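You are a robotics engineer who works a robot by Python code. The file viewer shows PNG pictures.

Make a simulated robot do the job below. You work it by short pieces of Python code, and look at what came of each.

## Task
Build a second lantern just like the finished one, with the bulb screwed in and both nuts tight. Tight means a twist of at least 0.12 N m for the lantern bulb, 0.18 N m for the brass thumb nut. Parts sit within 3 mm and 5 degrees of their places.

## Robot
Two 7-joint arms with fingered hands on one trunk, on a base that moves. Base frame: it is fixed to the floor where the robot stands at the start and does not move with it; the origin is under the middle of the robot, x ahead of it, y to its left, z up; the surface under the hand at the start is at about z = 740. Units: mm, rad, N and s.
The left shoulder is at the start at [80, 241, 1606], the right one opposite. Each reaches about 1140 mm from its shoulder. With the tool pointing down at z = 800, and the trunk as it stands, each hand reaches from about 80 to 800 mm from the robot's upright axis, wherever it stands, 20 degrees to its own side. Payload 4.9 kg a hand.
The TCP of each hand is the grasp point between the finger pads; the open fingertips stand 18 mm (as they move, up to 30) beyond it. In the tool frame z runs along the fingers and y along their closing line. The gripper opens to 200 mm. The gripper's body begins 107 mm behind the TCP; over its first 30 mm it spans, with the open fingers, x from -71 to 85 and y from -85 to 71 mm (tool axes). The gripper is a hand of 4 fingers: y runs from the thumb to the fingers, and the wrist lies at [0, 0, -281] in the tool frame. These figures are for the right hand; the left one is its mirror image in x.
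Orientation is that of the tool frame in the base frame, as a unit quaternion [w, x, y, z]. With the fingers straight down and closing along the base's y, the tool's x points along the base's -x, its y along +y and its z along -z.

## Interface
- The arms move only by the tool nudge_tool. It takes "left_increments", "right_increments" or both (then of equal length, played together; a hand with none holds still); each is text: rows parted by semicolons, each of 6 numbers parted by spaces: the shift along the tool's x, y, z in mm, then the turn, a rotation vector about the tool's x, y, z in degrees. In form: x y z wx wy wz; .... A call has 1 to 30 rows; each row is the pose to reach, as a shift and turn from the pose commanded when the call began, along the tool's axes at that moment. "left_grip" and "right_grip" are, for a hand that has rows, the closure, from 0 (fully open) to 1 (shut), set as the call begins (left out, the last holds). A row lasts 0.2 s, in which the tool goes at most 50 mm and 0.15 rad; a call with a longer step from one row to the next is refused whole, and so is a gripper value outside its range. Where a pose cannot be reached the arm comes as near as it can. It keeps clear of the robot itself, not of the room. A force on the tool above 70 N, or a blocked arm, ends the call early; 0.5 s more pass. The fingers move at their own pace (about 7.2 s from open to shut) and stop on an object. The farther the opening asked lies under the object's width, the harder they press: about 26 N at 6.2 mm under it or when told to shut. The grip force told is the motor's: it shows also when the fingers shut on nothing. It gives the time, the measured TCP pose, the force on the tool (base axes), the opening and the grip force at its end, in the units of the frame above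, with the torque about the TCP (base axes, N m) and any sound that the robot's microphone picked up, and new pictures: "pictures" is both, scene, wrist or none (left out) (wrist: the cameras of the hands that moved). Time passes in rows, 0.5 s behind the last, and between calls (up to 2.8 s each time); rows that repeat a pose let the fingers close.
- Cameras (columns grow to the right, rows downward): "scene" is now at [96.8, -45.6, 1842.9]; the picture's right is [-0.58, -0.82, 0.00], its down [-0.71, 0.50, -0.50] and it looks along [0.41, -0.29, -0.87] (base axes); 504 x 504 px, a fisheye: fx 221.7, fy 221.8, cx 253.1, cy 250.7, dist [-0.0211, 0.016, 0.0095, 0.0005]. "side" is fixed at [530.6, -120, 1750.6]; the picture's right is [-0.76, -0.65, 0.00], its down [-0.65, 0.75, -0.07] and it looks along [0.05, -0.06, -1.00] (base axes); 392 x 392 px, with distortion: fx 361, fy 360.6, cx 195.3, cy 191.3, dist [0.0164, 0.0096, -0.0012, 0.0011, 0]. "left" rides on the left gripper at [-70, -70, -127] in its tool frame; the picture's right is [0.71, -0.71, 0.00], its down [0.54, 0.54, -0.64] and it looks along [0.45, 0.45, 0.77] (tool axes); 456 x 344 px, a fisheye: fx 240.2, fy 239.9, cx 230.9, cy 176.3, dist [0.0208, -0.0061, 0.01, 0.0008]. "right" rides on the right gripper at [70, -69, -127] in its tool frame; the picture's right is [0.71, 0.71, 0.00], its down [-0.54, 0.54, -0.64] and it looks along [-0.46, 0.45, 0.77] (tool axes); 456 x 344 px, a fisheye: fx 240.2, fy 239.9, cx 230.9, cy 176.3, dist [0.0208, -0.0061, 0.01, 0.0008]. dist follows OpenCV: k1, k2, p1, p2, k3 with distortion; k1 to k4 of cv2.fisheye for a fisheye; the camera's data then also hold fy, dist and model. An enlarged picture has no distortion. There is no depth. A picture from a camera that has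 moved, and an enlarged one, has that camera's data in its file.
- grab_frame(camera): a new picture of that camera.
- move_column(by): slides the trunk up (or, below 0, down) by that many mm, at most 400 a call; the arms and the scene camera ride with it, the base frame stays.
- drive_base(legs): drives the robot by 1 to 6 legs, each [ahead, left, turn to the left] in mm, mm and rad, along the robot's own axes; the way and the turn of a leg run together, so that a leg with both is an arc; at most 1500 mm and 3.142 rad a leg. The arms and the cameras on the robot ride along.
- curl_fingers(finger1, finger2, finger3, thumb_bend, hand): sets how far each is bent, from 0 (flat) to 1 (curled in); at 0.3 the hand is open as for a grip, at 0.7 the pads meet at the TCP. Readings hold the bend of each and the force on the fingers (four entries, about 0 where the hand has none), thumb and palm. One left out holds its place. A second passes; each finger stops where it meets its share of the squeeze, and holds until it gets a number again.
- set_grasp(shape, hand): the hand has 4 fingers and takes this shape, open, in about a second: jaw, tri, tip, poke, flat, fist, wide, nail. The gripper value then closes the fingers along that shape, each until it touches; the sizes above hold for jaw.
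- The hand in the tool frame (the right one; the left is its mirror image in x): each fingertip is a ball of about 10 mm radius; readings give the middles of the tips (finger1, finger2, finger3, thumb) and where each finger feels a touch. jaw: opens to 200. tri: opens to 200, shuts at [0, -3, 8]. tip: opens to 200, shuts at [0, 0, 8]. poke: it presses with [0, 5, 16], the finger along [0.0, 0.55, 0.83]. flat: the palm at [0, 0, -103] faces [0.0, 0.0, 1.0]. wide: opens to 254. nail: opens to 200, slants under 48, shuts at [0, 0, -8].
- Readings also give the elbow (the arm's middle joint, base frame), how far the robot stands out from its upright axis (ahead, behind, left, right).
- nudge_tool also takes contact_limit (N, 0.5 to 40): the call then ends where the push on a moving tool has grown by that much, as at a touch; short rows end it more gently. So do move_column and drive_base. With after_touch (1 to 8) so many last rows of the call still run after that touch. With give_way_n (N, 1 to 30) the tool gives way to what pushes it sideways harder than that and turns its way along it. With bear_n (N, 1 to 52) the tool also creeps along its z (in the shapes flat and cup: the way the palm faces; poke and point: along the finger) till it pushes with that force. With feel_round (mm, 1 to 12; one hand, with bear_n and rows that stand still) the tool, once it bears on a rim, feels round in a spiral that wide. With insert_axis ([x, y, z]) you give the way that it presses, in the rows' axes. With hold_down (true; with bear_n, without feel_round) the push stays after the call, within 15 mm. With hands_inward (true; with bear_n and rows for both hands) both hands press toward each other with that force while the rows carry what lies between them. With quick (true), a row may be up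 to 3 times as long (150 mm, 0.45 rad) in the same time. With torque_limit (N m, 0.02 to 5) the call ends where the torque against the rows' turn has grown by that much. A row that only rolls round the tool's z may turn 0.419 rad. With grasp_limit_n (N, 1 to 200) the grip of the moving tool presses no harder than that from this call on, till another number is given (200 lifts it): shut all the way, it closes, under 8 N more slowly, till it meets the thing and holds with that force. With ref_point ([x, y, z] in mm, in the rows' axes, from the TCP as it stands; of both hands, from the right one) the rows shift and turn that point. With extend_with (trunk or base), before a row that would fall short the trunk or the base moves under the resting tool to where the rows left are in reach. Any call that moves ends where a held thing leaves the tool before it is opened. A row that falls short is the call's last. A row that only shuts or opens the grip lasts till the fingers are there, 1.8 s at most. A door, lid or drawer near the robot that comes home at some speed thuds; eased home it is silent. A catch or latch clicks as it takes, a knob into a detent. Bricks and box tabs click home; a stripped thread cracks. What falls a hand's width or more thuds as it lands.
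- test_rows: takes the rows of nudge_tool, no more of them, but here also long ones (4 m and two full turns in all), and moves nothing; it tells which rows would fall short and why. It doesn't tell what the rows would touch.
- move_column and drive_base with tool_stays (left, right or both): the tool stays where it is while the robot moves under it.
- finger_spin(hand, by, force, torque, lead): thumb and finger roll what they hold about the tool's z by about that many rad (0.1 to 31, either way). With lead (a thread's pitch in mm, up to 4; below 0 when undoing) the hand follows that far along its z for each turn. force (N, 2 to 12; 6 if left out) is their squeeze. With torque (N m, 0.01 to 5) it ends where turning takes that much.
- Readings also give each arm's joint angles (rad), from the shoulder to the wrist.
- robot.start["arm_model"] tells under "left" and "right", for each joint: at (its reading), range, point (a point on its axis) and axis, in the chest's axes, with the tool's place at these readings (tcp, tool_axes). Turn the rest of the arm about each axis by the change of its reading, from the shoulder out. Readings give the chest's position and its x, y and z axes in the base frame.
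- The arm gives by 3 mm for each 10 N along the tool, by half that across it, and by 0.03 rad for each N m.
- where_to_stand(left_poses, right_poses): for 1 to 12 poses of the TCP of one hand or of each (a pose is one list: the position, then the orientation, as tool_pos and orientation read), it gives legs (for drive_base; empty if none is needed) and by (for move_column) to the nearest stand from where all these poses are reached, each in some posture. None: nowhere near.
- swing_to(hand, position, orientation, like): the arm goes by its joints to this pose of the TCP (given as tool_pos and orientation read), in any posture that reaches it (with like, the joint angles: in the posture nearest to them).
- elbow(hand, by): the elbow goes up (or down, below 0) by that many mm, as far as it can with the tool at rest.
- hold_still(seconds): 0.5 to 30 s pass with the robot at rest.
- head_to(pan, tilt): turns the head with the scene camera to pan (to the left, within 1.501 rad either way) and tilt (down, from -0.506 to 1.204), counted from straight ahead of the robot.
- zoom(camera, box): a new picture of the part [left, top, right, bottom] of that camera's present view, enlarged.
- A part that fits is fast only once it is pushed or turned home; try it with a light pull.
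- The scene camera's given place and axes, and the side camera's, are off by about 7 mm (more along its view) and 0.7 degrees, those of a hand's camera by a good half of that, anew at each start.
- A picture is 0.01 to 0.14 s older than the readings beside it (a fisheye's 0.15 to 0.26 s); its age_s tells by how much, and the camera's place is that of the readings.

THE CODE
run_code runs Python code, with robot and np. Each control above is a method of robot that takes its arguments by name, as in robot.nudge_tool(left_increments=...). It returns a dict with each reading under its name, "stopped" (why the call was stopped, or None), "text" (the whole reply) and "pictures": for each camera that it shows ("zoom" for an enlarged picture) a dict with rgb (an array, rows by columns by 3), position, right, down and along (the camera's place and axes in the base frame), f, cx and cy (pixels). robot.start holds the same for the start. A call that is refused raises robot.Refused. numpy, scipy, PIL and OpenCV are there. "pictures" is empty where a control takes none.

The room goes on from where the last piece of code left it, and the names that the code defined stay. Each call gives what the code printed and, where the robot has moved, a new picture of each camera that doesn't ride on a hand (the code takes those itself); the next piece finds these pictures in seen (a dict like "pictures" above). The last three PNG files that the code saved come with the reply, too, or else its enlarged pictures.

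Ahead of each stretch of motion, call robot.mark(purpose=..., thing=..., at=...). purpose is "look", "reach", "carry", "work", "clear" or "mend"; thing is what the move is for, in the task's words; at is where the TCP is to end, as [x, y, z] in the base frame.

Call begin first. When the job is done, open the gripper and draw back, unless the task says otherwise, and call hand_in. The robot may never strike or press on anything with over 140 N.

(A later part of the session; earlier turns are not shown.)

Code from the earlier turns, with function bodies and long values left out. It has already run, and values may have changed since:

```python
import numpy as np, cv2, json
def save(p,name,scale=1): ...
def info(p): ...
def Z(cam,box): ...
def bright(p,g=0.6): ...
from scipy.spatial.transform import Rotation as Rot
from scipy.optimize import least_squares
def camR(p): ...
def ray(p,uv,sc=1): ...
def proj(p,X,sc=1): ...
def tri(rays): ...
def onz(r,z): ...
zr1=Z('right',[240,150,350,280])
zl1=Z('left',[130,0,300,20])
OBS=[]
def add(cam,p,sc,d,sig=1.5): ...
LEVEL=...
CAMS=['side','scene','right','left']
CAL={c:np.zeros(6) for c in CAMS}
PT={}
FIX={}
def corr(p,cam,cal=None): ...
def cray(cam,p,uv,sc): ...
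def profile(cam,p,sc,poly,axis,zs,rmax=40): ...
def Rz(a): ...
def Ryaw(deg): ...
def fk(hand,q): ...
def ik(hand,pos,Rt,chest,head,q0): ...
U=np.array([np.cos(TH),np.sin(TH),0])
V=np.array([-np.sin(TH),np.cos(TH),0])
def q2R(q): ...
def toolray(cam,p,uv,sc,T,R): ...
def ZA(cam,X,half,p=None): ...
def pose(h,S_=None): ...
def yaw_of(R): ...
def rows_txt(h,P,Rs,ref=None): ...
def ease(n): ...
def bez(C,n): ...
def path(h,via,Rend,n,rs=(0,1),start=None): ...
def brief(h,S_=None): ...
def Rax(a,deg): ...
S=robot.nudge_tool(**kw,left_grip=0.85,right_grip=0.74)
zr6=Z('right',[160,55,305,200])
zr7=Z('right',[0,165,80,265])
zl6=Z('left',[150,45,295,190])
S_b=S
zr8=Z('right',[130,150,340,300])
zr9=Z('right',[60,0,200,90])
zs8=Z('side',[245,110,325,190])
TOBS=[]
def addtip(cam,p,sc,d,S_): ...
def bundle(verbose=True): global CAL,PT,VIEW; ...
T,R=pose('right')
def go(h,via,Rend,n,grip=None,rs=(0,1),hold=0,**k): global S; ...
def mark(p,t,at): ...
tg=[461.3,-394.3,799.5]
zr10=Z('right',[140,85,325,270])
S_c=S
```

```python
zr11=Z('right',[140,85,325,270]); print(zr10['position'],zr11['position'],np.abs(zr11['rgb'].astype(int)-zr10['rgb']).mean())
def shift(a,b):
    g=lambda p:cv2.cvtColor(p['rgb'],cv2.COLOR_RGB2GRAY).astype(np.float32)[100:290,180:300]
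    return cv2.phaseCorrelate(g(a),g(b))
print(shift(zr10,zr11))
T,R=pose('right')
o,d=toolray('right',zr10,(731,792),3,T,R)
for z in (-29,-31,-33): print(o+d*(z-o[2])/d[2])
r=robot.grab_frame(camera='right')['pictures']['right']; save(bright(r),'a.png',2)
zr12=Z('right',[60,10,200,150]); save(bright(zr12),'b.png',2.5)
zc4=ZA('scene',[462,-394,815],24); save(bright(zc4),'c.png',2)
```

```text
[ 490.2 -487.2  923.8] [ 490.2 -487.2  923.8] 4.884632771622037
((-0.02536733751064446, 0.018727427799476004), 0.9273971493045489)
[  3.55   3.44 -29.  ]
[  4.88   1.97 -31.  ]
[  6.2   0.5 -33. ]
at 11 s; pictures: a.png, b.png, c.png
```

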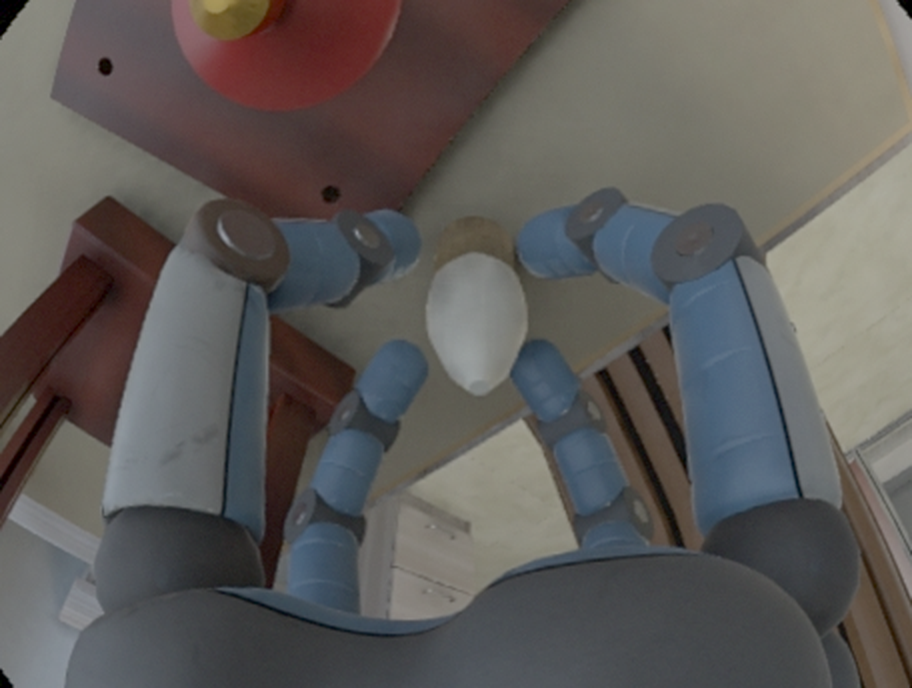

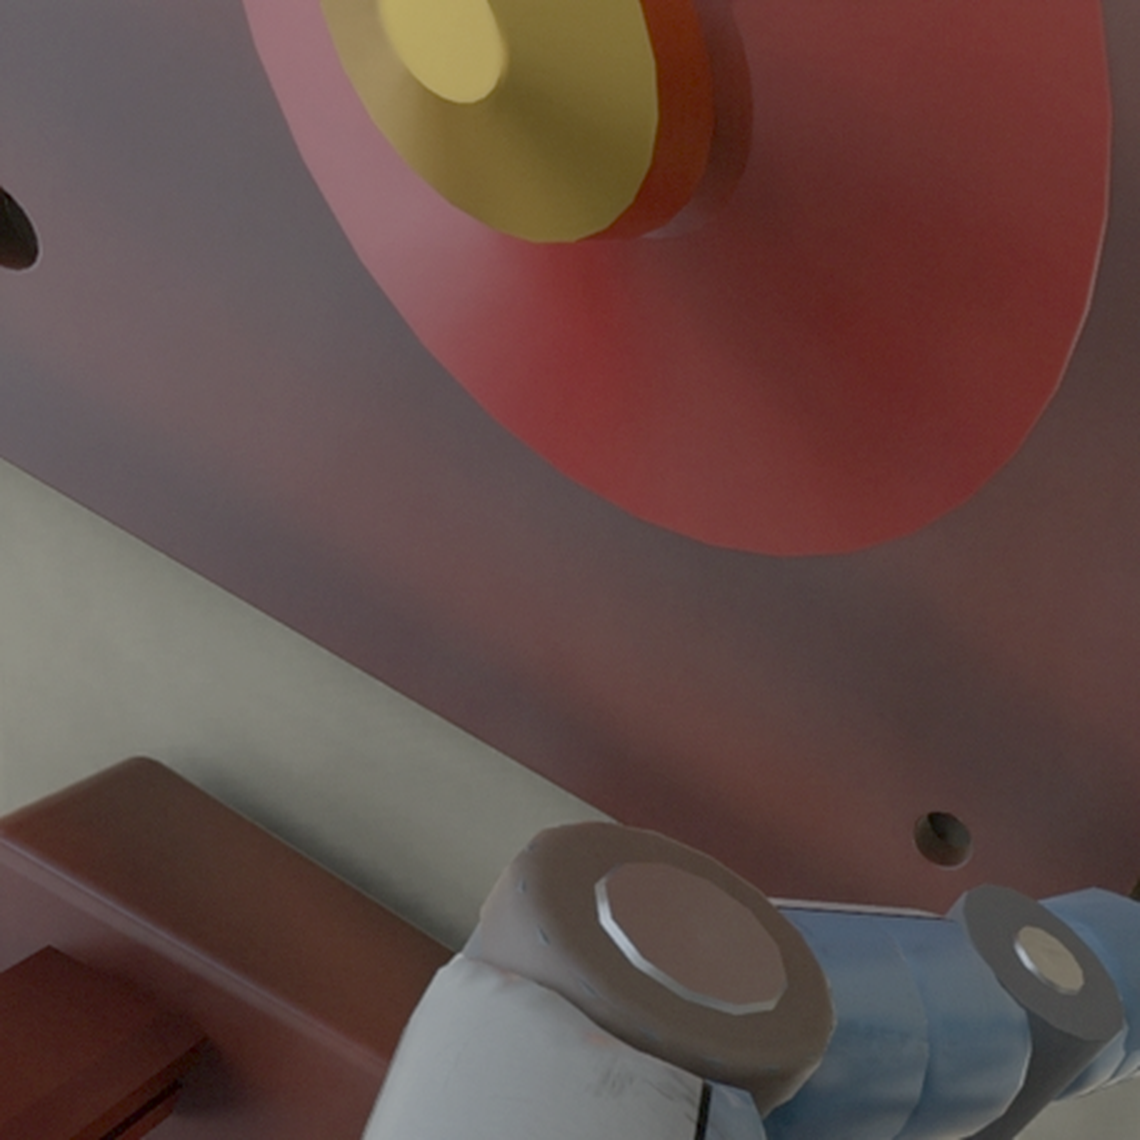

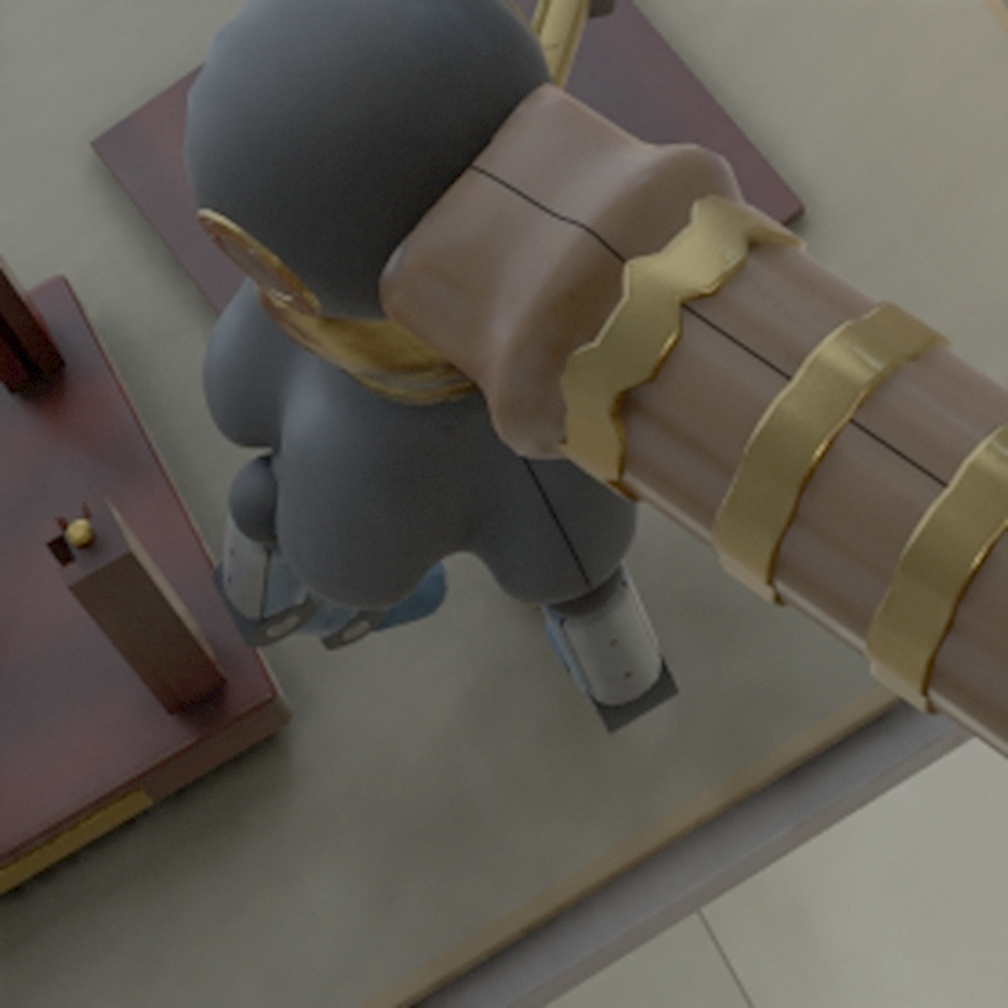

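```python
def mount(h):
    s=1 if h=='right' else -1; a=np.radians(44.9 if h=='right' else 45); e=np.radians(40)
    al=np.array([-s*np.cos(a)*np.sin(e),np.sin(a)*np.sin(e),np.cos(e)]); rt=np.array([np.sin(a),s*np.cos(a),0]); dn=np.cross(al,rt)
    return (np.array([69.6,-69.4,-127.]) if h=='right' else np.array([-69.6,-69.6,-127.])),np.c_[rt,dn,al]
def tool_from(h,p):
    t,Rm=mount(h); R=camR(p)@Rm.T; return np.array(p['position'])-R@t,R
for h,p,S_ in [('right',zr1,robot.start),('right',zr6,S_b),('right',zr10,S_c),('left',zl1,robot.start),('left',zl6,S_b),('left',zl6,S_c)]:
    T,R=tool_from(h,p); T2,R2=pose(h,S_); print(h,T,T2-T,np.round(1000*R[:,2]),round(yaw_of(R),2),np.round(1000*Rot.from_matrix(R.T@R2).as_rotvec()))
TOBS=[]
def addtip(cam,p,sc,d,S_):
    T,R=tool_from(cam,p)
    for i,uv in d.items(): TOBS.append((cam,info(p),sc,np.array(uv,float),T+R@np.array(S_[cam+'_fingertips'][i])))
addtip('right',zr6,3,{2:(411,1218),1:(985,1216),3:(355,677),0:(1053,697)},S_b)
addtip('left',zl6,3,{1:(567,1264),3:(1010,888)},S_b)
add('right',zr10,3,{'bulb':(731,792),'h4':(208,116)},2)
add('right',r,2,{'h1':(105,66)},1.5)
bundle(['bulb','sock','BL','BR','FL','FR','P1a','P1b','mFL','h1'])
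T,R=tool_from('right',zr10); print(T,R.T@(PT['bulb']-T))
o,d=toolray('right',zr10,(731,792),3,T,R)
for z in (-29,-31,-33,-35): print(o+d*(z-o[2])/d[2])
```

```text
right [ 504.08 -561.98 1005.7 ] [-0.68 -0.22  1.2 ] [   -1.     1. -1000.] 0.01 [-1.  1.  0.]
right [ 462.07 -397.99  875.79] [-1.27 -0.41  1.41] [   -6.    -2. -1000.] 61.59 [-1. -0. -0.]
right [ 463.2  -392.99  796.58] [ 1.7  -0.21  2.42] [    9.     0. -1000.] 61.69 [-2.  3.  2.]
left [ 584.86   53.34 1026.4 ] [1.24 1.16 0.1 ] [   -0.     1. -1000.] 0.02 [-1.  2.  0.]
left [878.83 -97.93 924.58] [ 0.07  0.23 -0.08] [ -70. -123. -990.] -118.4 [ 0. -0. -0.]
left [878.83 -97.93 924.58] [-0.13  0.43  0.12] [ -70. -123. -990.] -118.4 [ 0. -0. -0.]
cost 48.885492578460685 rms mm 0.291543665072735 [('scene', 'mFL', 0.9)] tips [0.67 0.5  0.76 1.09 1.15 1.25]
side [ 0.81  2.16  5.33  0.03  0.05 -0.32] [1.41 1.39 1.45 0.09 0.09 0.08]
scene [  2.64   3.22 -24.88   0.41  -0.11  -0.37] [1.95 1.97 1.84 0.11 0.11 0.11]
right [-3.3   1.56  0.38 -0.42  0.13  0.19] [0.43 0.46 0.89 0.1  0.1  0.1 ]
left [-0.07  2.25  4.69  0.38  0.02  0.14] [0.5  0.55 0.98 0.11 0.12 0.1 ]
  view left [ 654.5  -16.4 1153.3] [-0.64 -0.06 -0.72  0.09 -0.12 -0.02]
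  view left [ 699.9 -418.9 1152.8] [0.42 0.77 0.64 0.01 0.11 0.03]
  view left [ 793.8 -109.8 1060.4] [ 0.25 -0.52 -0.31 -0.01  0.01  0.03]
  view right [ 233.7 -878.3 1133.1] [-0.02 -0.29  0.1   0.08 -0.06 -0.02]
  view right [ 434.6 -631.5 1132.7] [ 0.07 -0.47 -0.21 -0.    0.03 -0.  ]
  view right [ 490.2 -487.2  923.8] [-0.18  0.57 -0.67  0.01 -0.02  0.09]
  view right [ 490.7 -492.  1002.8] [-0.91 -1.86  0.03 -0.04  0.02 -0.01]
  view scene [  96.8  -45.6 1842.9] [ 0.14 -0.17  0.26  0.03 -0.02  0.03]
  view scene [ 182.1 -204.9 1842.7] [ 0.02  0.37 -0.37 -0.01  0.01 -0.05]
  view side [ 530.6 -120.  1750.6] [ 0.  0.  0.  0.  0. -0.]
BL [ 674.42 -265.18  917.6 ] [0.47 0.54 0.88]
BR [ 621.63 -361.69  932.9 ] [0.43 0.51 0.86]
FL [ 577.58 -212.56  932.85] [0.47 0.55 0.87]
FR [ 524.99 -309.35  917.66] [0.44 0.53 0.88]
P1a [901.46 -52.05 876.12] [0.8  0.77 0.99]
P1b [ 853.61 -140.26  876.1 ] [0.67 0.67 0.99]
bulb [ 461.5  -394.23  828.07] [0.46 0.57 0.91]
h1 [ 626.45 -445.87  753.78] [0.54 0.59 0.97]
mFL [635.75 114.22 745.38] [0.92 1.24 1.67]
sock [ 599.51 -287.05  800.33] [0.48 0.56 1.  ]
[ 463.2  -392.99  796.58] [  1.77   0.68 -31.51]
[  1.08   1.9  -29.  ]
[  2.4    0.43 -31.  ]
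[  3.72  -1.04 -33.  ]
[  5.05  -2.51 -35.  ]
at 11 s; pictures: none, as the robot has not moved
```

```python
def nudge(h,rows,grip=None,show=True,**k):
    global S
    kw={h+'_increments':'; '.join(' '.join('%.2f'%x for x in r_) for r_ in rows)}
    if grip is not None: kw[h+'_grip']=grip
    S=robot.nudge_tool(**kw,**k)
    if show: brief(h)
    return S
def cpose(h):
    p=robot.grab_frame(camera=h)['pictures'][h]; T,R=tool_from(h,p)
    print('   cam-pose',T,'yaw %.2f'%yaw_of(R),'z-axis',np.round(1000*R[:,2])); return T,R,p
w=np.degrees(R.T@np.array([0,0.006,0]))
mark('reach','lantern bulb',[461.7,-394.2,797])
nudge('right',[[1.7,0.5,-0.3,*w]]*6,grip=1,grasp_limit_n=14)
T,R,r=cpose('right'); print(S['text'])
zr13=Z('right',[140,85,325,270]); save(bright(zr13),'a.png',3)
```

```text
t 12.3 stopped: None | pos [ 463.2 -393.7  799.5] yaw 61.5 z-axis [    9.     1. -1000.] | F [0.1, -0.1, -0.2] M [-0.01, 0.01, 0.0] | w 25.4 ff 13.9 [11.6, 13.2, 10.6, 0.0, 14.1, 0.0]
   tips [[25.1, 0.8, 7.6], [0.2, 26.2, 8.7], [-22.9, -0.8, 8.0], [0.3, -20.3, 7.8]] q [-0.093, -0.168, -0.243, 1.644, -0.04, -1.471, -2.754] chest z 1606.6
   extra {'left_mean force': [0.05, 0.15, -0.03], 'right_mean force': [0.11, -0.04, 0.35], 'right_touch': [[17.4, 2.0, 7.9], [0.8, 19.7, 8.7], [-15.9, 0.5, 6.6], [2.0, -15.3, 7.9]], "right joints allow a turn about the tool's z of": [6.283, -0.175]}
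   cam-pose [ 463.07 -392.85  798.62] yaw 61.67 z-axis [    8.     0. -1000.]
time_s: 12.3
left_tool_pos: [879.0, -97.7, 924.4]
left_orientation: [0.035, 0.857, 0.511, -0.062]
left_force: [-0.3, -1.0, -0.6]
left_mean force: [0.05, 0.15, -0.03]
left_moment: [0.0, 0.02, -0.03]
left_width: 30.2
left_finger_force: 0.0
left_shape: tip
left_bend: [0.0, 0.64, 0.0, 0.64]
left_finger forces: [0.0, 0.0, 0.0, 0.0, 0.0, 0.1]
left_fingertips: [[-146.2, 0.9, -14.1], [0.1, 23.9, 8.2], [146.2, -0.3, -13.7], [-0.4, -25.1, 8.3]]
left_joint angles: [0.225, 0.377, 0.023, 1.292, 0.127, -1.709, -0.281]
left_elbow: [484.8, 18.6, 1202.0]
right_tool_pos: [463.2, -393.7, 799.5]
right_orientation: [0.004, -0.511, 0.859, -0.002]
right_force: [0.1, -0.1, -0.2]
right_mean force: [0.11, -0.04, 0.35]
right_moment: [-0.01, 0.01, 0.0]
right_width: 25.4
right_finger_force: 13.9
right_shape: jaw
right_bend: [0.64, 0.63, 0.65, 0.66]
right_finger forces: [11.6, 13.2, 10.6, 0.0, 14.1, 0.0]
right_fingertips: [[25.1, 0.8, 7.6], [0.2, 26.2, 8.7], [-22.9, -0.8, 8.0], [0.3, -20.3, 7.8]]
right_touch: [[17.4, 2.0, 7.9], [0.8, 19.7, 8.7], [-15.9, 0.5, 6.6], [2.0, -15.3, 7.9]]
right_joint angles: [-0.093, -0.168, -0.243, 1.644, -0.04, -1.471, -2.754]
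right_elbow: [50.9, -349.3, 1160.5]
right joints allow a turn about the tool's z of: [6.283, -0.175]
trunk travel left (down, up): [-624.0, 216.0]
robot x, y, heading: [114.0, -118.0, -0.446]
stands out: [760.0, 300.0, 510.0, 325.0]
chest position: [118.8, -121.0, 1606.6]
chest axes: [[0.9025, -0.4307, -0.0032], [0.4307, 0.9025, -0.0007], [0.0032, -0.0007, 1.0]]
head pan, tilt: [-0.616, 1.047]
at 12 s; pictures: scene, side, a.png
```

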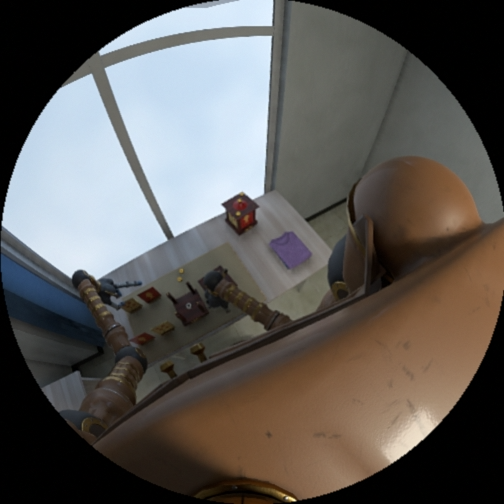

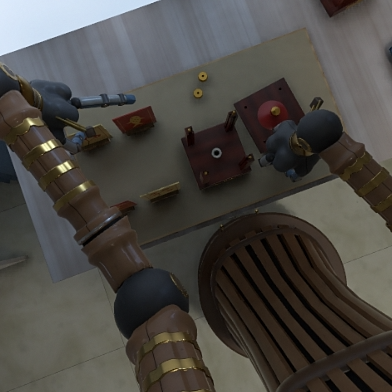

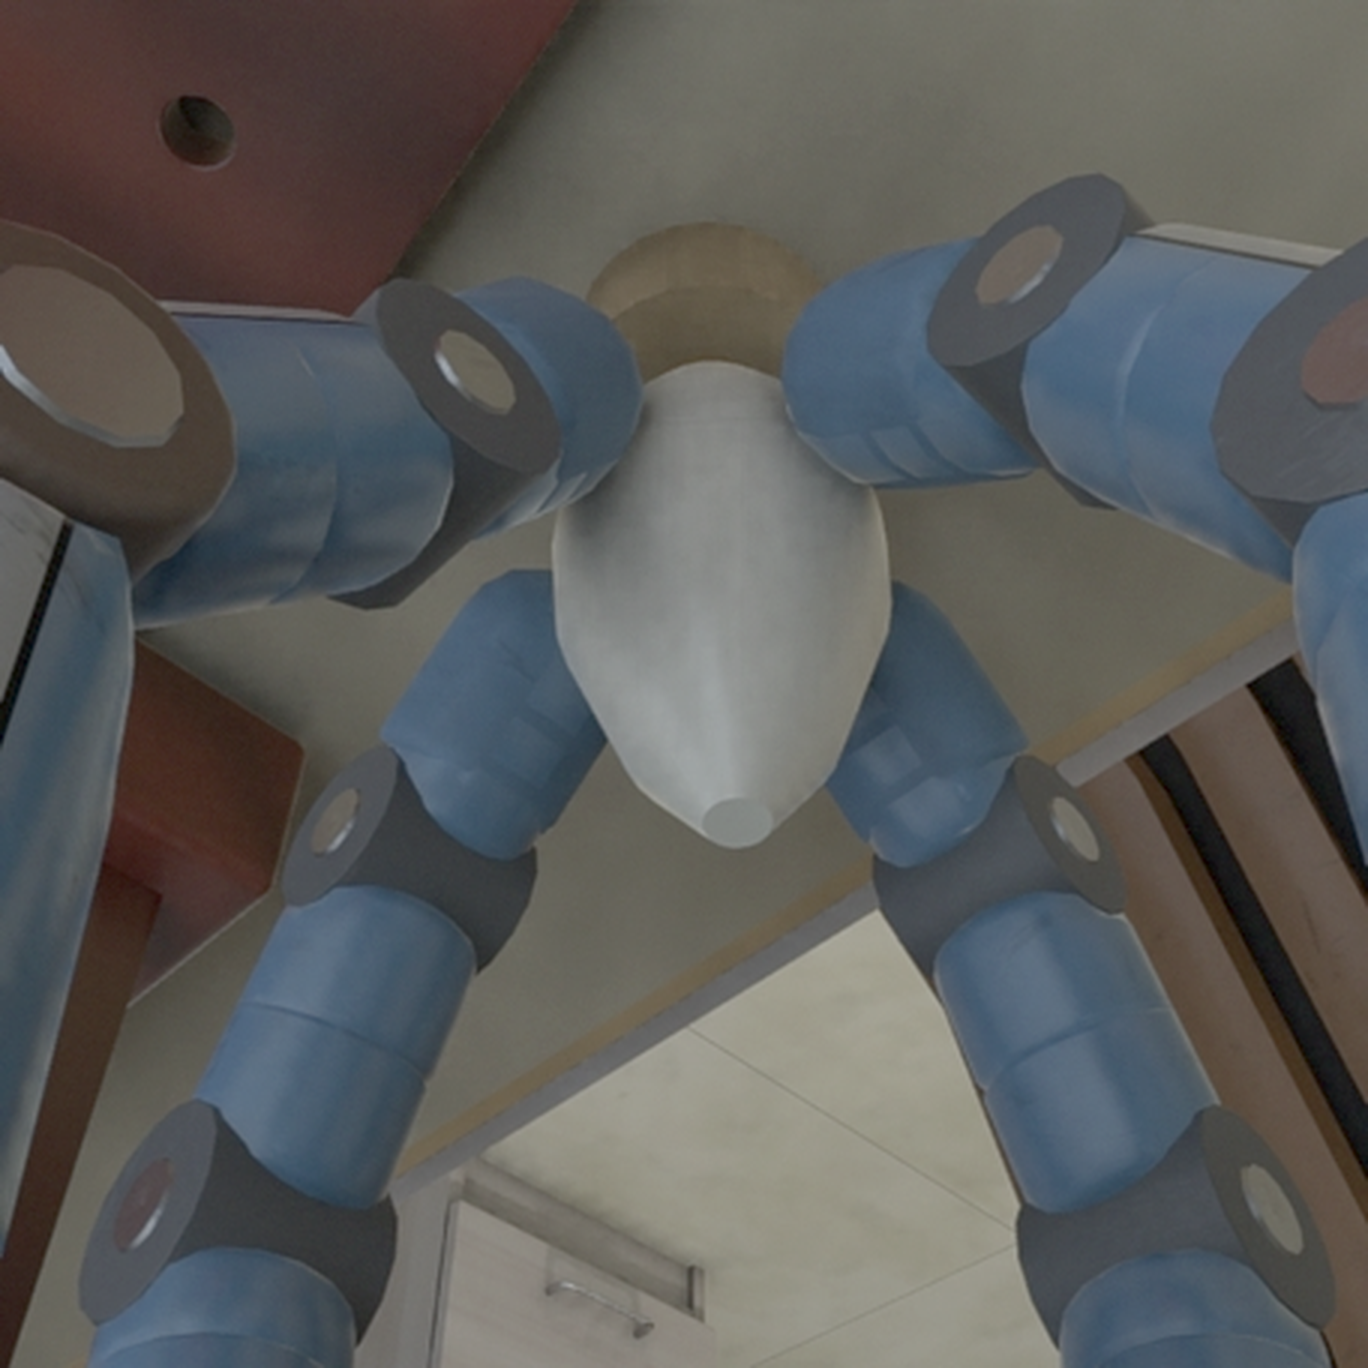

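```python
def arch(h,end,ztop,Rend,n,up=None,rs=(0.2,0.8),start=None,rad=45):
    T,R=start or pose(h); end=np.array(end,float)
    a=np.array([T[0],T[1],ztop]); b=np.array([end[0],end[1],ztop]); L=np.linalg.norm(b-a); d=(b-a)/L; rr=min(rad,L/2)
    r1=min(rad,ztop-T[2]); r2=min(rad,ztop-end[2]); t=np.linspace(0,1,30)[:,None]
    q=lambda A,B_,C:(1-t)**2*A+2*t*(1-t)*B_+t**2*C
    Bz=np.vstack([T,q(a-[0,0,r1],a,a+d*rr),q(b-d*rr,b,b-[0,0,r2]),end])
    s=np.r_[0,np.cumsum(np.linalg.norm(np.diff(Bz,axis=0),axis=1)+1e-9)]; s/=s[-1]
    e=ease(n); P=np.array([[np.interp(x,s,Bz[:,k]) for k in range(3)] for x in e])
    w=Rot.from_matrix(R.T@Rend).as_rotvec(); f=np.clip((e-rs[0])/(rs[1]-rs[0]),0,1)
    return P,[R@Rot.from_rotvec(w*x).as_matrix() for x in f]
def play(h,PR,ref=None,grip=None,test=True,**k):
    global S
    kw={h+'_increments':rows_txt(h,*PR,ref=ref)}
    if test:
        t=robot.test_rows(**kw)['text']
        if not t.startswith('every'): print(t); raise Exception('reach')
    if grip is not None: kw[h+'_grip']=grip
    S=robot.nudge_tool(**kw,**k); brief(h); return S
ref=(np.array([462.5,-393.7,797.5]),Rax([0,1,0],-0.25)@Ryaw(61.55))
SK=PT['sock'].copy()
tg=np.array([SK[0],SK[1],870])-Ryaw(61.5)@[0.9,2.0,0]
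mark('carry','lantern bulb',tg)
play('right',arch('right',tg,1003,Ryaw(61.5),24,start=ref),ref=ref)
T,R,r=cpose('right'); S_d=S
zr14=Z('right',[160,70,305,215]); save(bright(zr14),'a.png',3); save(bright(r),'b.png',2)
zs9=Z('side',[178,112,258,192]); save(bright(zs9),'c.png',2.5)
```

```text
t 17.6 stopped: None | pos [ 600.9 -288.3  869.7] yaw 61.5 z-axis [   -1.     2. -1000.] | F [-0.5, 0.4, 0.6] M [0.03, -0.01, 0.0] | w 25.4 ff 14.2 [13.7, 15.1, 10.7, 0.1, 14.0, 0.0]
   tips [[25.1, 0.3, 7.9], [0.2, 26.2, 8.7], [-23.1, 1.1, 8.6], [0.3, -20.3, 7.8]] q [-0.22, 0.166, -0.456, 1.475, 0.072, -1.623, -2.416] chest z 1606.8
   extra {'right_touch': [[18.2, 1.6, 7.7], [1.6, 20.1, 8.3], [-15.6, 2.2, 7.0], [1.1, -13.2, 7.2]], "right joints allow a turn about the tool's z of": [5.411, -0.524]}
   cam-pose [ 601.38 -288.38  868.28] yaw 61.52 z-axis [   -2.     0. -1000.]
at 18 s; pictures: scene, side, a.png, b.png, c.png
```

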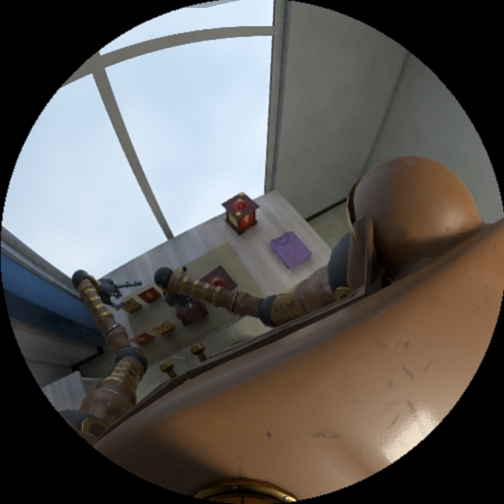

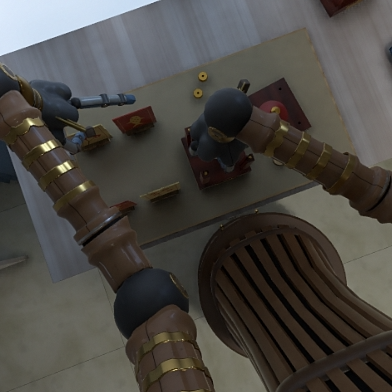

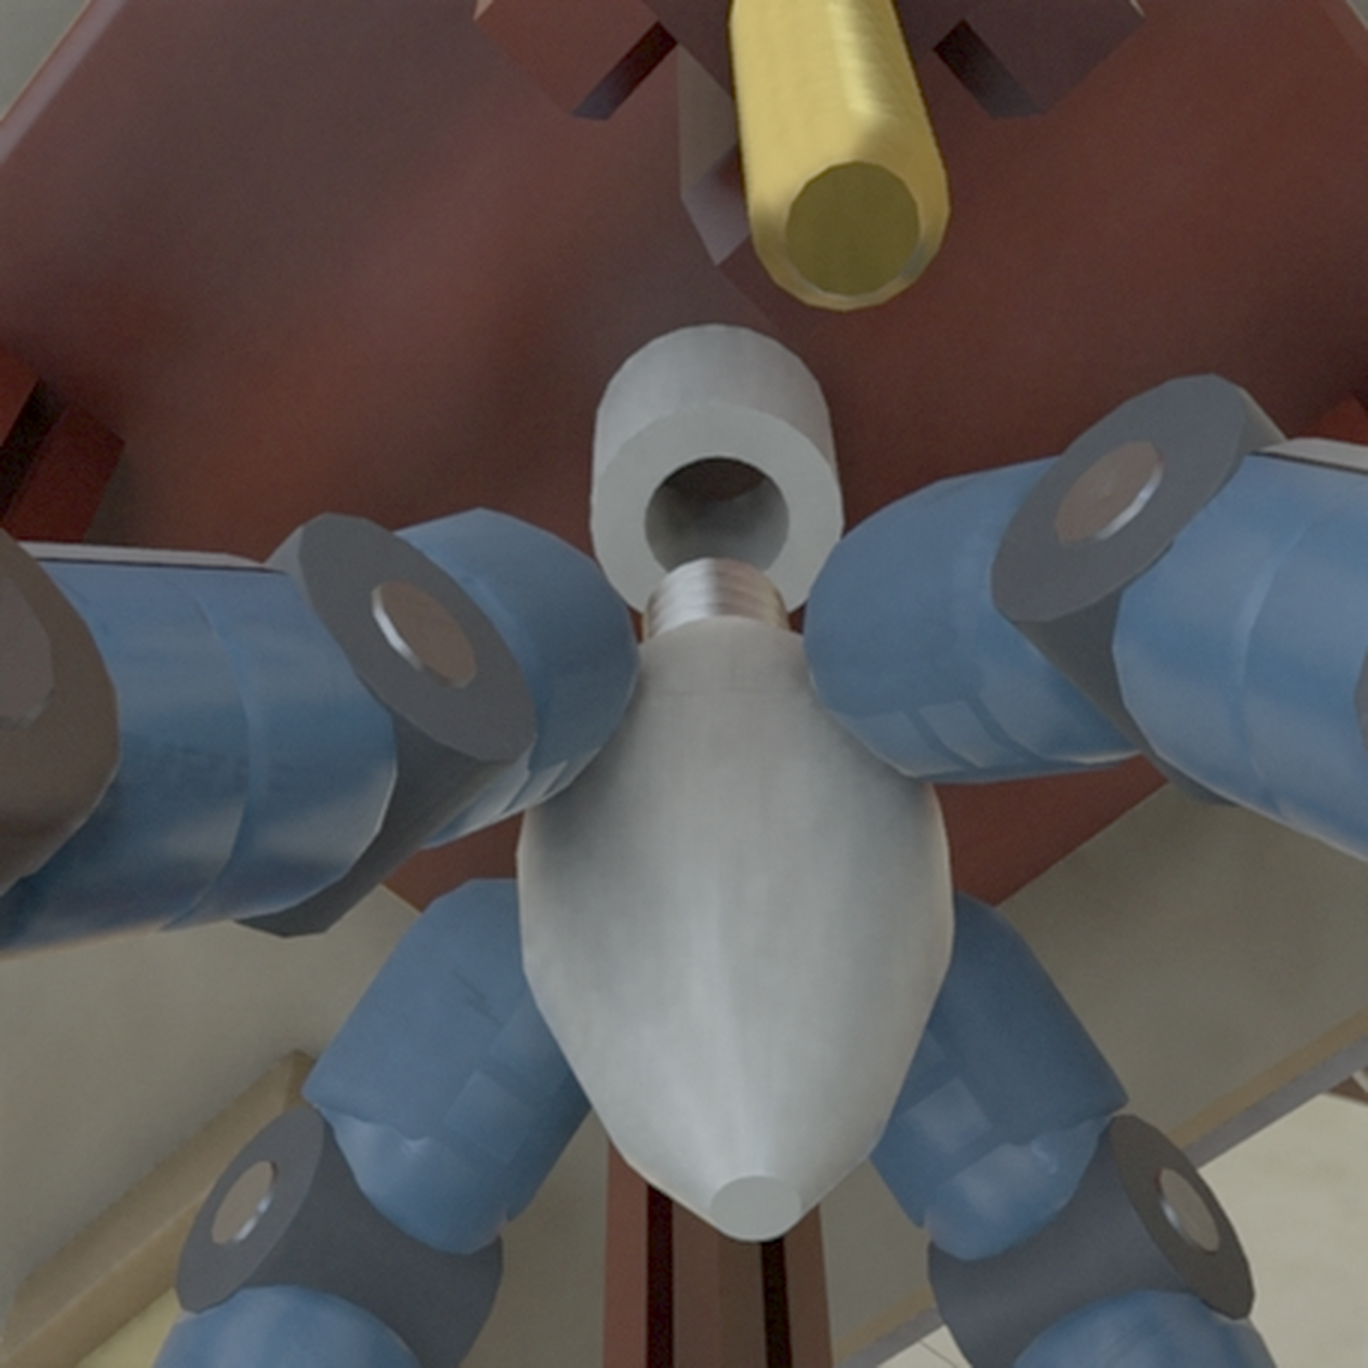

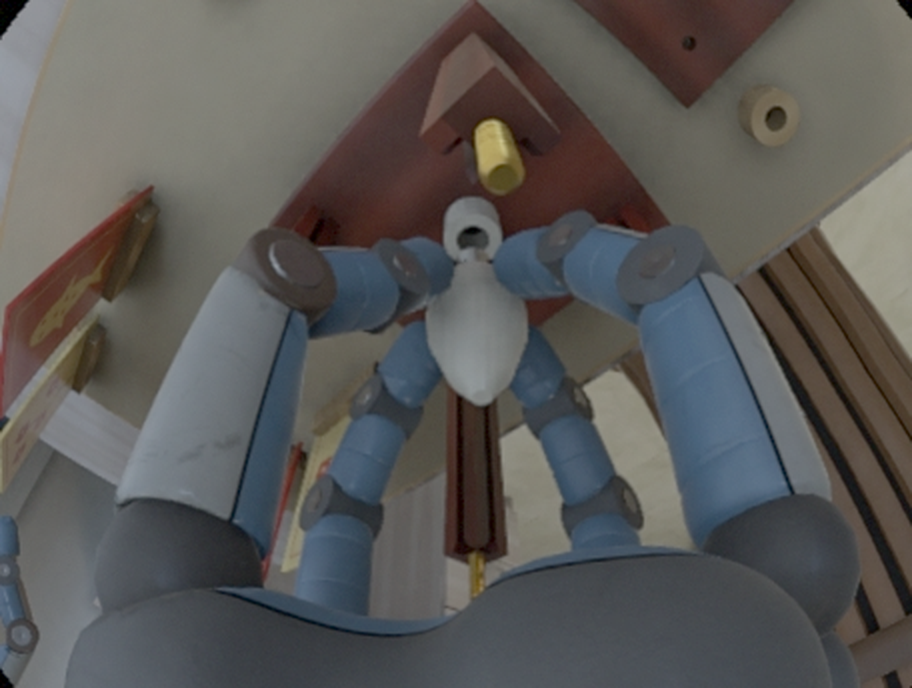

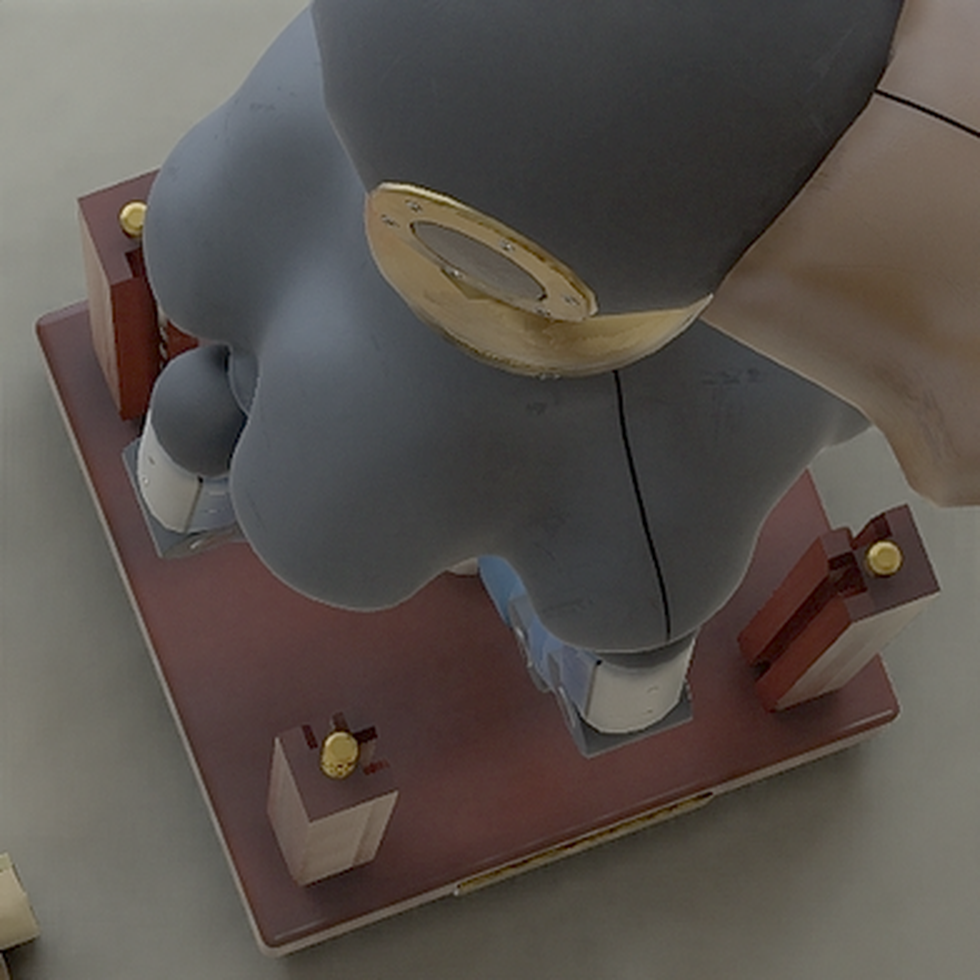

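```python
add('right',zr14,3,{'sock':(717,520),'BR':(852,229)},2)
add('right',r,2,{'h4':(689,43),'r4':(689,108)},1)
bundle(['sock','BL','BR','FL','FR'])
def tz(h,p,uv,sc,z):
    T,R=tool_from(h,p); o,d=toolray(h,p,uv,sc,T,R); return o+d*(z-o[2])/d[2]
def vcorr(h,p):
    key=(h,tuple(p['position'])); cal=dict(CAL); cal[h]=CAL[h]+VIEW.get(key,0); return corr(p,h,cal)
def true_tool(h,p):
    q=vcorr(h,p); c=CAL[h]; Rn=camR(q)@Rot.from_rotvec(np.radians(c[3:])).as_matrix().T
    pn=dict(position=q['position']-Rn@c[:3],right=Rn[:,0],down=Rn[:,1],along=Rn[:,2]); return tool_from(h,pn)
Tt,Rt=true_tool('right',zr14); print('true tool',Tt,np.round(1000*Rt[:,2]),yaw_of(Rt)); sk=Rt.T@(PT['sock']-Tt); print('socket in tool',sk)
for z in (-30,-31,-32): print('tip',tz('right',zr14,(756,1209),3,z))
for z in (46,48,50,52): print('foot edge',tz('right',zr14,(716,558),3,z),'->centre',tz('right',zr14,(716,558),3,z)+np.array([-1,1,0])*6.7/2**.5)
print('foot sides',tz('right',zr14,(643,632),3,44),tz('right',zr14,(790,628),3,44))
print('sock hole',tz('right',zr14,(644,520),3,sk[2]),tz('right',zr14,(789,520),3,sk[2]))
print('body sides',tz('right',zr14,(517,860),3,6),tz('right',zr14,(953,890),3,6))
for z in (88,90,92): print('sock foot',tz('right',zr14,(714,324),3,z)-sk)
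```

```text
cost 52.25554268143362 rms mm 0.28911785459372813 [('scene', 'mFL', 1.0)] tips [0.76 0.48 0.95 1.24 1.23 1.28]
side [ 0.96  2.6   5.01  0.05  0.05 -0.33] [1.37 1.38 1.44 0.09 0.08 0.07]
scene [  2.74   3.36 -25.34   0.43  -0.11  -0.38] [1.94 1.97 1.82 0.11 0.11 0.11]
right [-3.38  1.22 -0.02 -0.52  0.14  0.17] [0.4  0.44 0.87 0.09 0.09 0.09]
left [0.02 2.44 4.39 0.39 0.01 0.13] [0.5  0.55 0.97 0.11 0.12 0.1 ]
  view left [ 654.5  -16.4 1153.3] [-0.57  0.07 -0.62  0.07 -0.12 -0.02]
  view left [ 699.9 -418.9 1152.8] [0.5  1.03 0.68 0.01 0.12 0.02]
  view left [ 793.8 -109.8 1060.4] [ 0.26 -0.6  -0.43 -0.01  0.01  0.03]
  view right [ 233.7 -878.3 1133.1] [-0.01 -0.32  0.16  0.12 -0.06 -0.02]
  view right [ 434.6 -631.5 1132.7] [ 0.16 -0.39 -0.2   0.04  0.04 -0.  ]
  view right [ 490.2 -487.2  923.8] [-0.02  0.81 -0.67 -0.01 -0.01  0.08]
  view right [ 490.7 -492.  1002.8] [-0.69 -1.47  0.07  0.01  0.03 -0.04]
  view right [ 629.4 -382.7  995.2] [-0.71 -0.83 -0.22 -0.09 -0.04  0.04]
  view scene [  96.8  -45.6 1842.9] [ 0.13 -0.16  0.27  0.03 -0.02  0.03]
  view scene [ 182.1 -204.9 1842.7] [ 0.04  0.36 -0.37 -0.    0.01 -0.05]
  view side [ 530.6 -120.  1750.6] [ 0.  0.  0.  0.  0. -0.]
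BL [ 674.2  -265.11  918.04] [0.45 0.53 0.85]
BR [ 621.39 -361.58  933.38] [0.4  0.5  0.83]
FL [ 577.35 -212.51  933.32] [0.45 0.53 0.84]
FR [ 524.78 -309.31  918.08] [0.42 0.51 0.85]
sock [ 599.32 -287.06  800.7 ] [0.45 0.54 0.94]
true tool [ 602.33 -288.69  868.07] [   -2.     2. -1000.] 61.47111866774017
socket in tool [ 0.06  3.25 67.37]
tip [ -0.56   4.63 -30.  ]
tip [  0.13   3.85 -31.  ]
tip [  0.81   3.08 -32.  ]
foot edge [ 4.64 -2.24 46.  ] ->centre [-0.1   2.49 46.  ]
foot edge [ 3.92 -1.45 48.  ] ->centre [-0.81  3.29 48.  ]
foot edge [ 3.21 -0.66 50.  ] ->centre [-1.53  4.08 50.  ]
foot edge [ 2.5   0.14 52.  ] ->centre [-2.24  4.87 52.  ]
foot sides [-4.93 -2.4  44.  ] [ 5.16  7.19 44.  ]
sock hole [-5.19 -2.18 67.37] [ 5.38  8.48 67.37]
body sides [-11.1  -10.24   6.  ] [11.61 16.99  6.  ]
sock foot [ 8.83 -8.86 20.63]
sock foot [ 8.3  -8.25 22.63]
sock foot [ 7.76 -7.64 24.63]
at 18 s; pictures: none, as the robot has not moved
```

```python
mark('carry','lantern bulb',[601.5,-288.3,840])
nudge('right',[[0,0.7,z,0,0,0] for z in (5,10,14,17,19,21,22.5,24,25.5,27,28.5,30,31.5,33,34.5,36)],contact_limit=3)
T,R,r=cpose('right')
zr15=Z('right',[160,70,305,215]); save(bright(zr15),'a.png',2.5); save(bright(r),'b.png',2)
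```

```text
t 20.7 stopped: stopped in row 13 (right hand): the force on the tool changed by as much as was asked; the commanded pose now lies on the row's line, as far along as the tool got | pos [ 600.7 -288.1  841.3] yaw 61.5 z-axis [    0.     0. -1000.] | F [-0.5, 0.2, 0.0] M [-0.03, 0.03, -0.01] | w 25.5 ff 14.2 [14.4, 15.5, 11.1, 0.0, 13.9, 0.0]
   tips [[23.7, 1.0, 7.8], [0.2, 26.2, 8.7], [-23.1, 1.1, 8.6], [0.3, -20.3, 7.8]] q [-0.225, 0.171, -0.459, 1.401, 0.073, -1.553, -2.414] chest z 1606.8
   extra {'right_touch': [[17.4, 1.5, 8.2], [1.3, 19.7, 8.5], [-15.9, 2.4, 6.7], [1.0, -14.3, 7.6]], "right joints allow a turn about the tool's z of": [5.411, -0.524], 'stopped in row 13 (right hand)': "the force on the tool changed by as much as was asked; the commanded pose now lies on the row's line, as far along as the tool got"}
   cam-pose [ 600.5  -287.96  840.61] yaw 61.64 z-axis [   -2.    -1. -1000.]
at 21 s; pictures: scene, side, a.png, b.png
```

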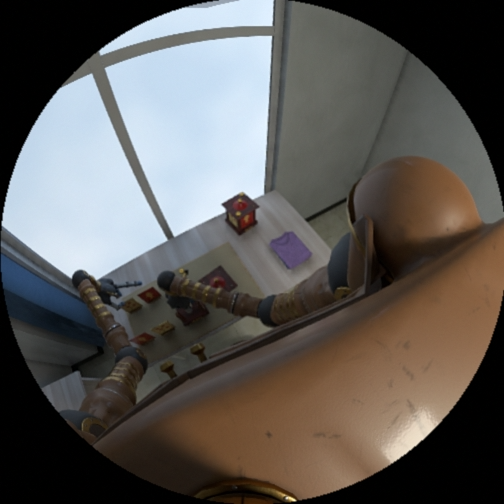

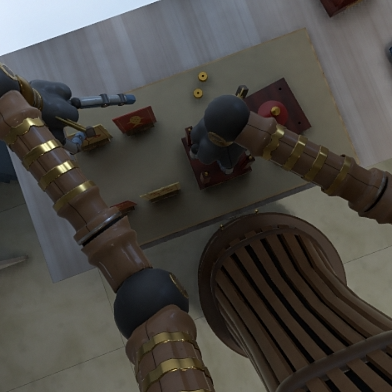

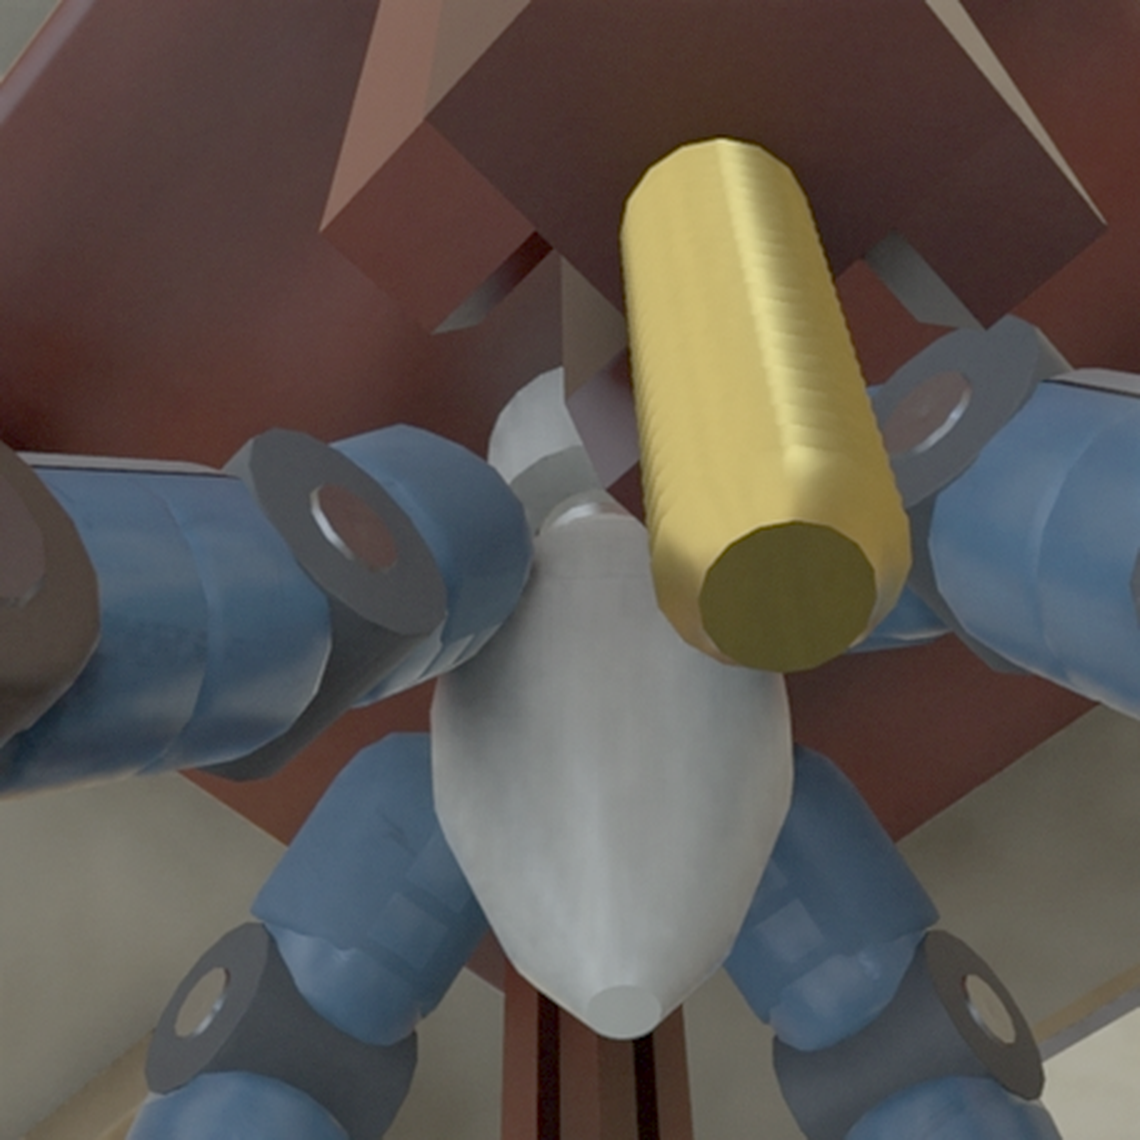

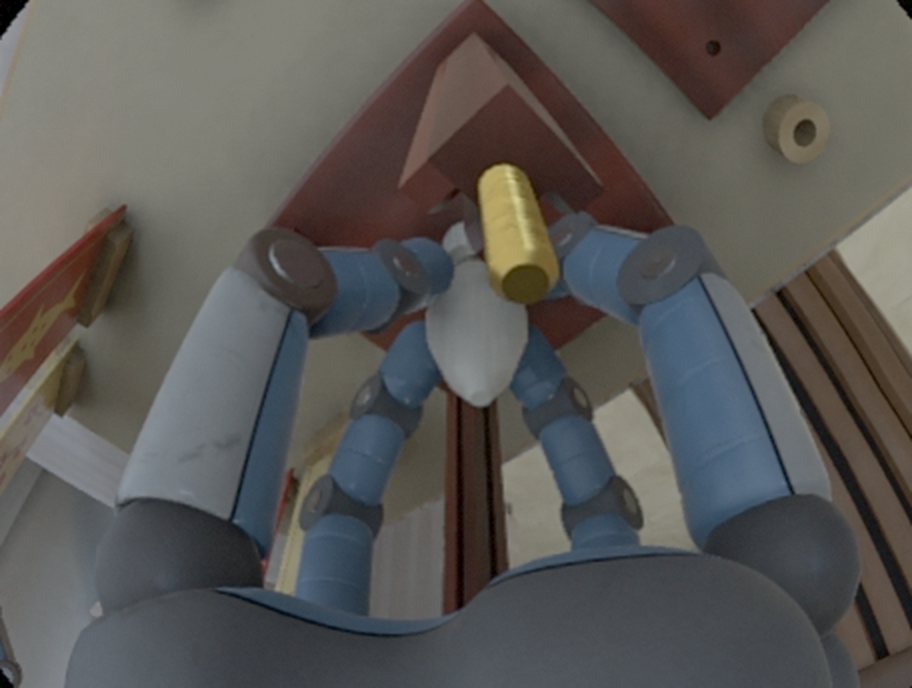

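```python
mark('work','lantern bulb',[600.7,-288,839])
nudge('right',[[0,0,0,0,0,a] for a in (-7,-15,-21,-16,-8,0,8,15,21)],bear_n=3,ref_point=[0.3,2.8,0],grasp_limit_n=8)
T,R,r=cpose('right')
zr16=Z('right',[160,70,305,215]); save(bright(zr16),'a.png',2.5); 
zs10=Z('side',[178,112,258,192]); save(bright(zs10),'c.png',2.5)
```

```text
t 23.0 stopped: None | pos [ 600.6 -288.9  841.3] yaw 40.3 z-axis [   -2.    -1. -1000.] | F [-1.5, 1.0, 4.0] M [0.09, 0.02, 0.04] | w 25.0 ff 8.2 [8.0, 10.4, 6.8, 0.1, 7.8, 0.1]
   tips [[23.2, -0.8, 8.1], [1.9, 25.2, 8.4], [-23.8, 1.9, 7.2], [0.1, -21.1, 8.9]] q [-0.248, 0.166, -0.424, 1.401, 0.068, -1.553, -2.054] chest z 1606.9
   extra {'right_touch': [[16.5, 0.7, 7.3], [0.7, 19.2, 7.3], [-16.9, 3.1, 8.3], [-0.6, -13.7, 8.7]], "right joints allow a turn about the tool's z of": [5.061, -1.047]}
   cam-pose [ 599.74 -290.28  839.82] yaw 40.38 z-axis [   -2.     1. -1000.]
at 23 s; pictures: scene, side, a.png, c.png
```

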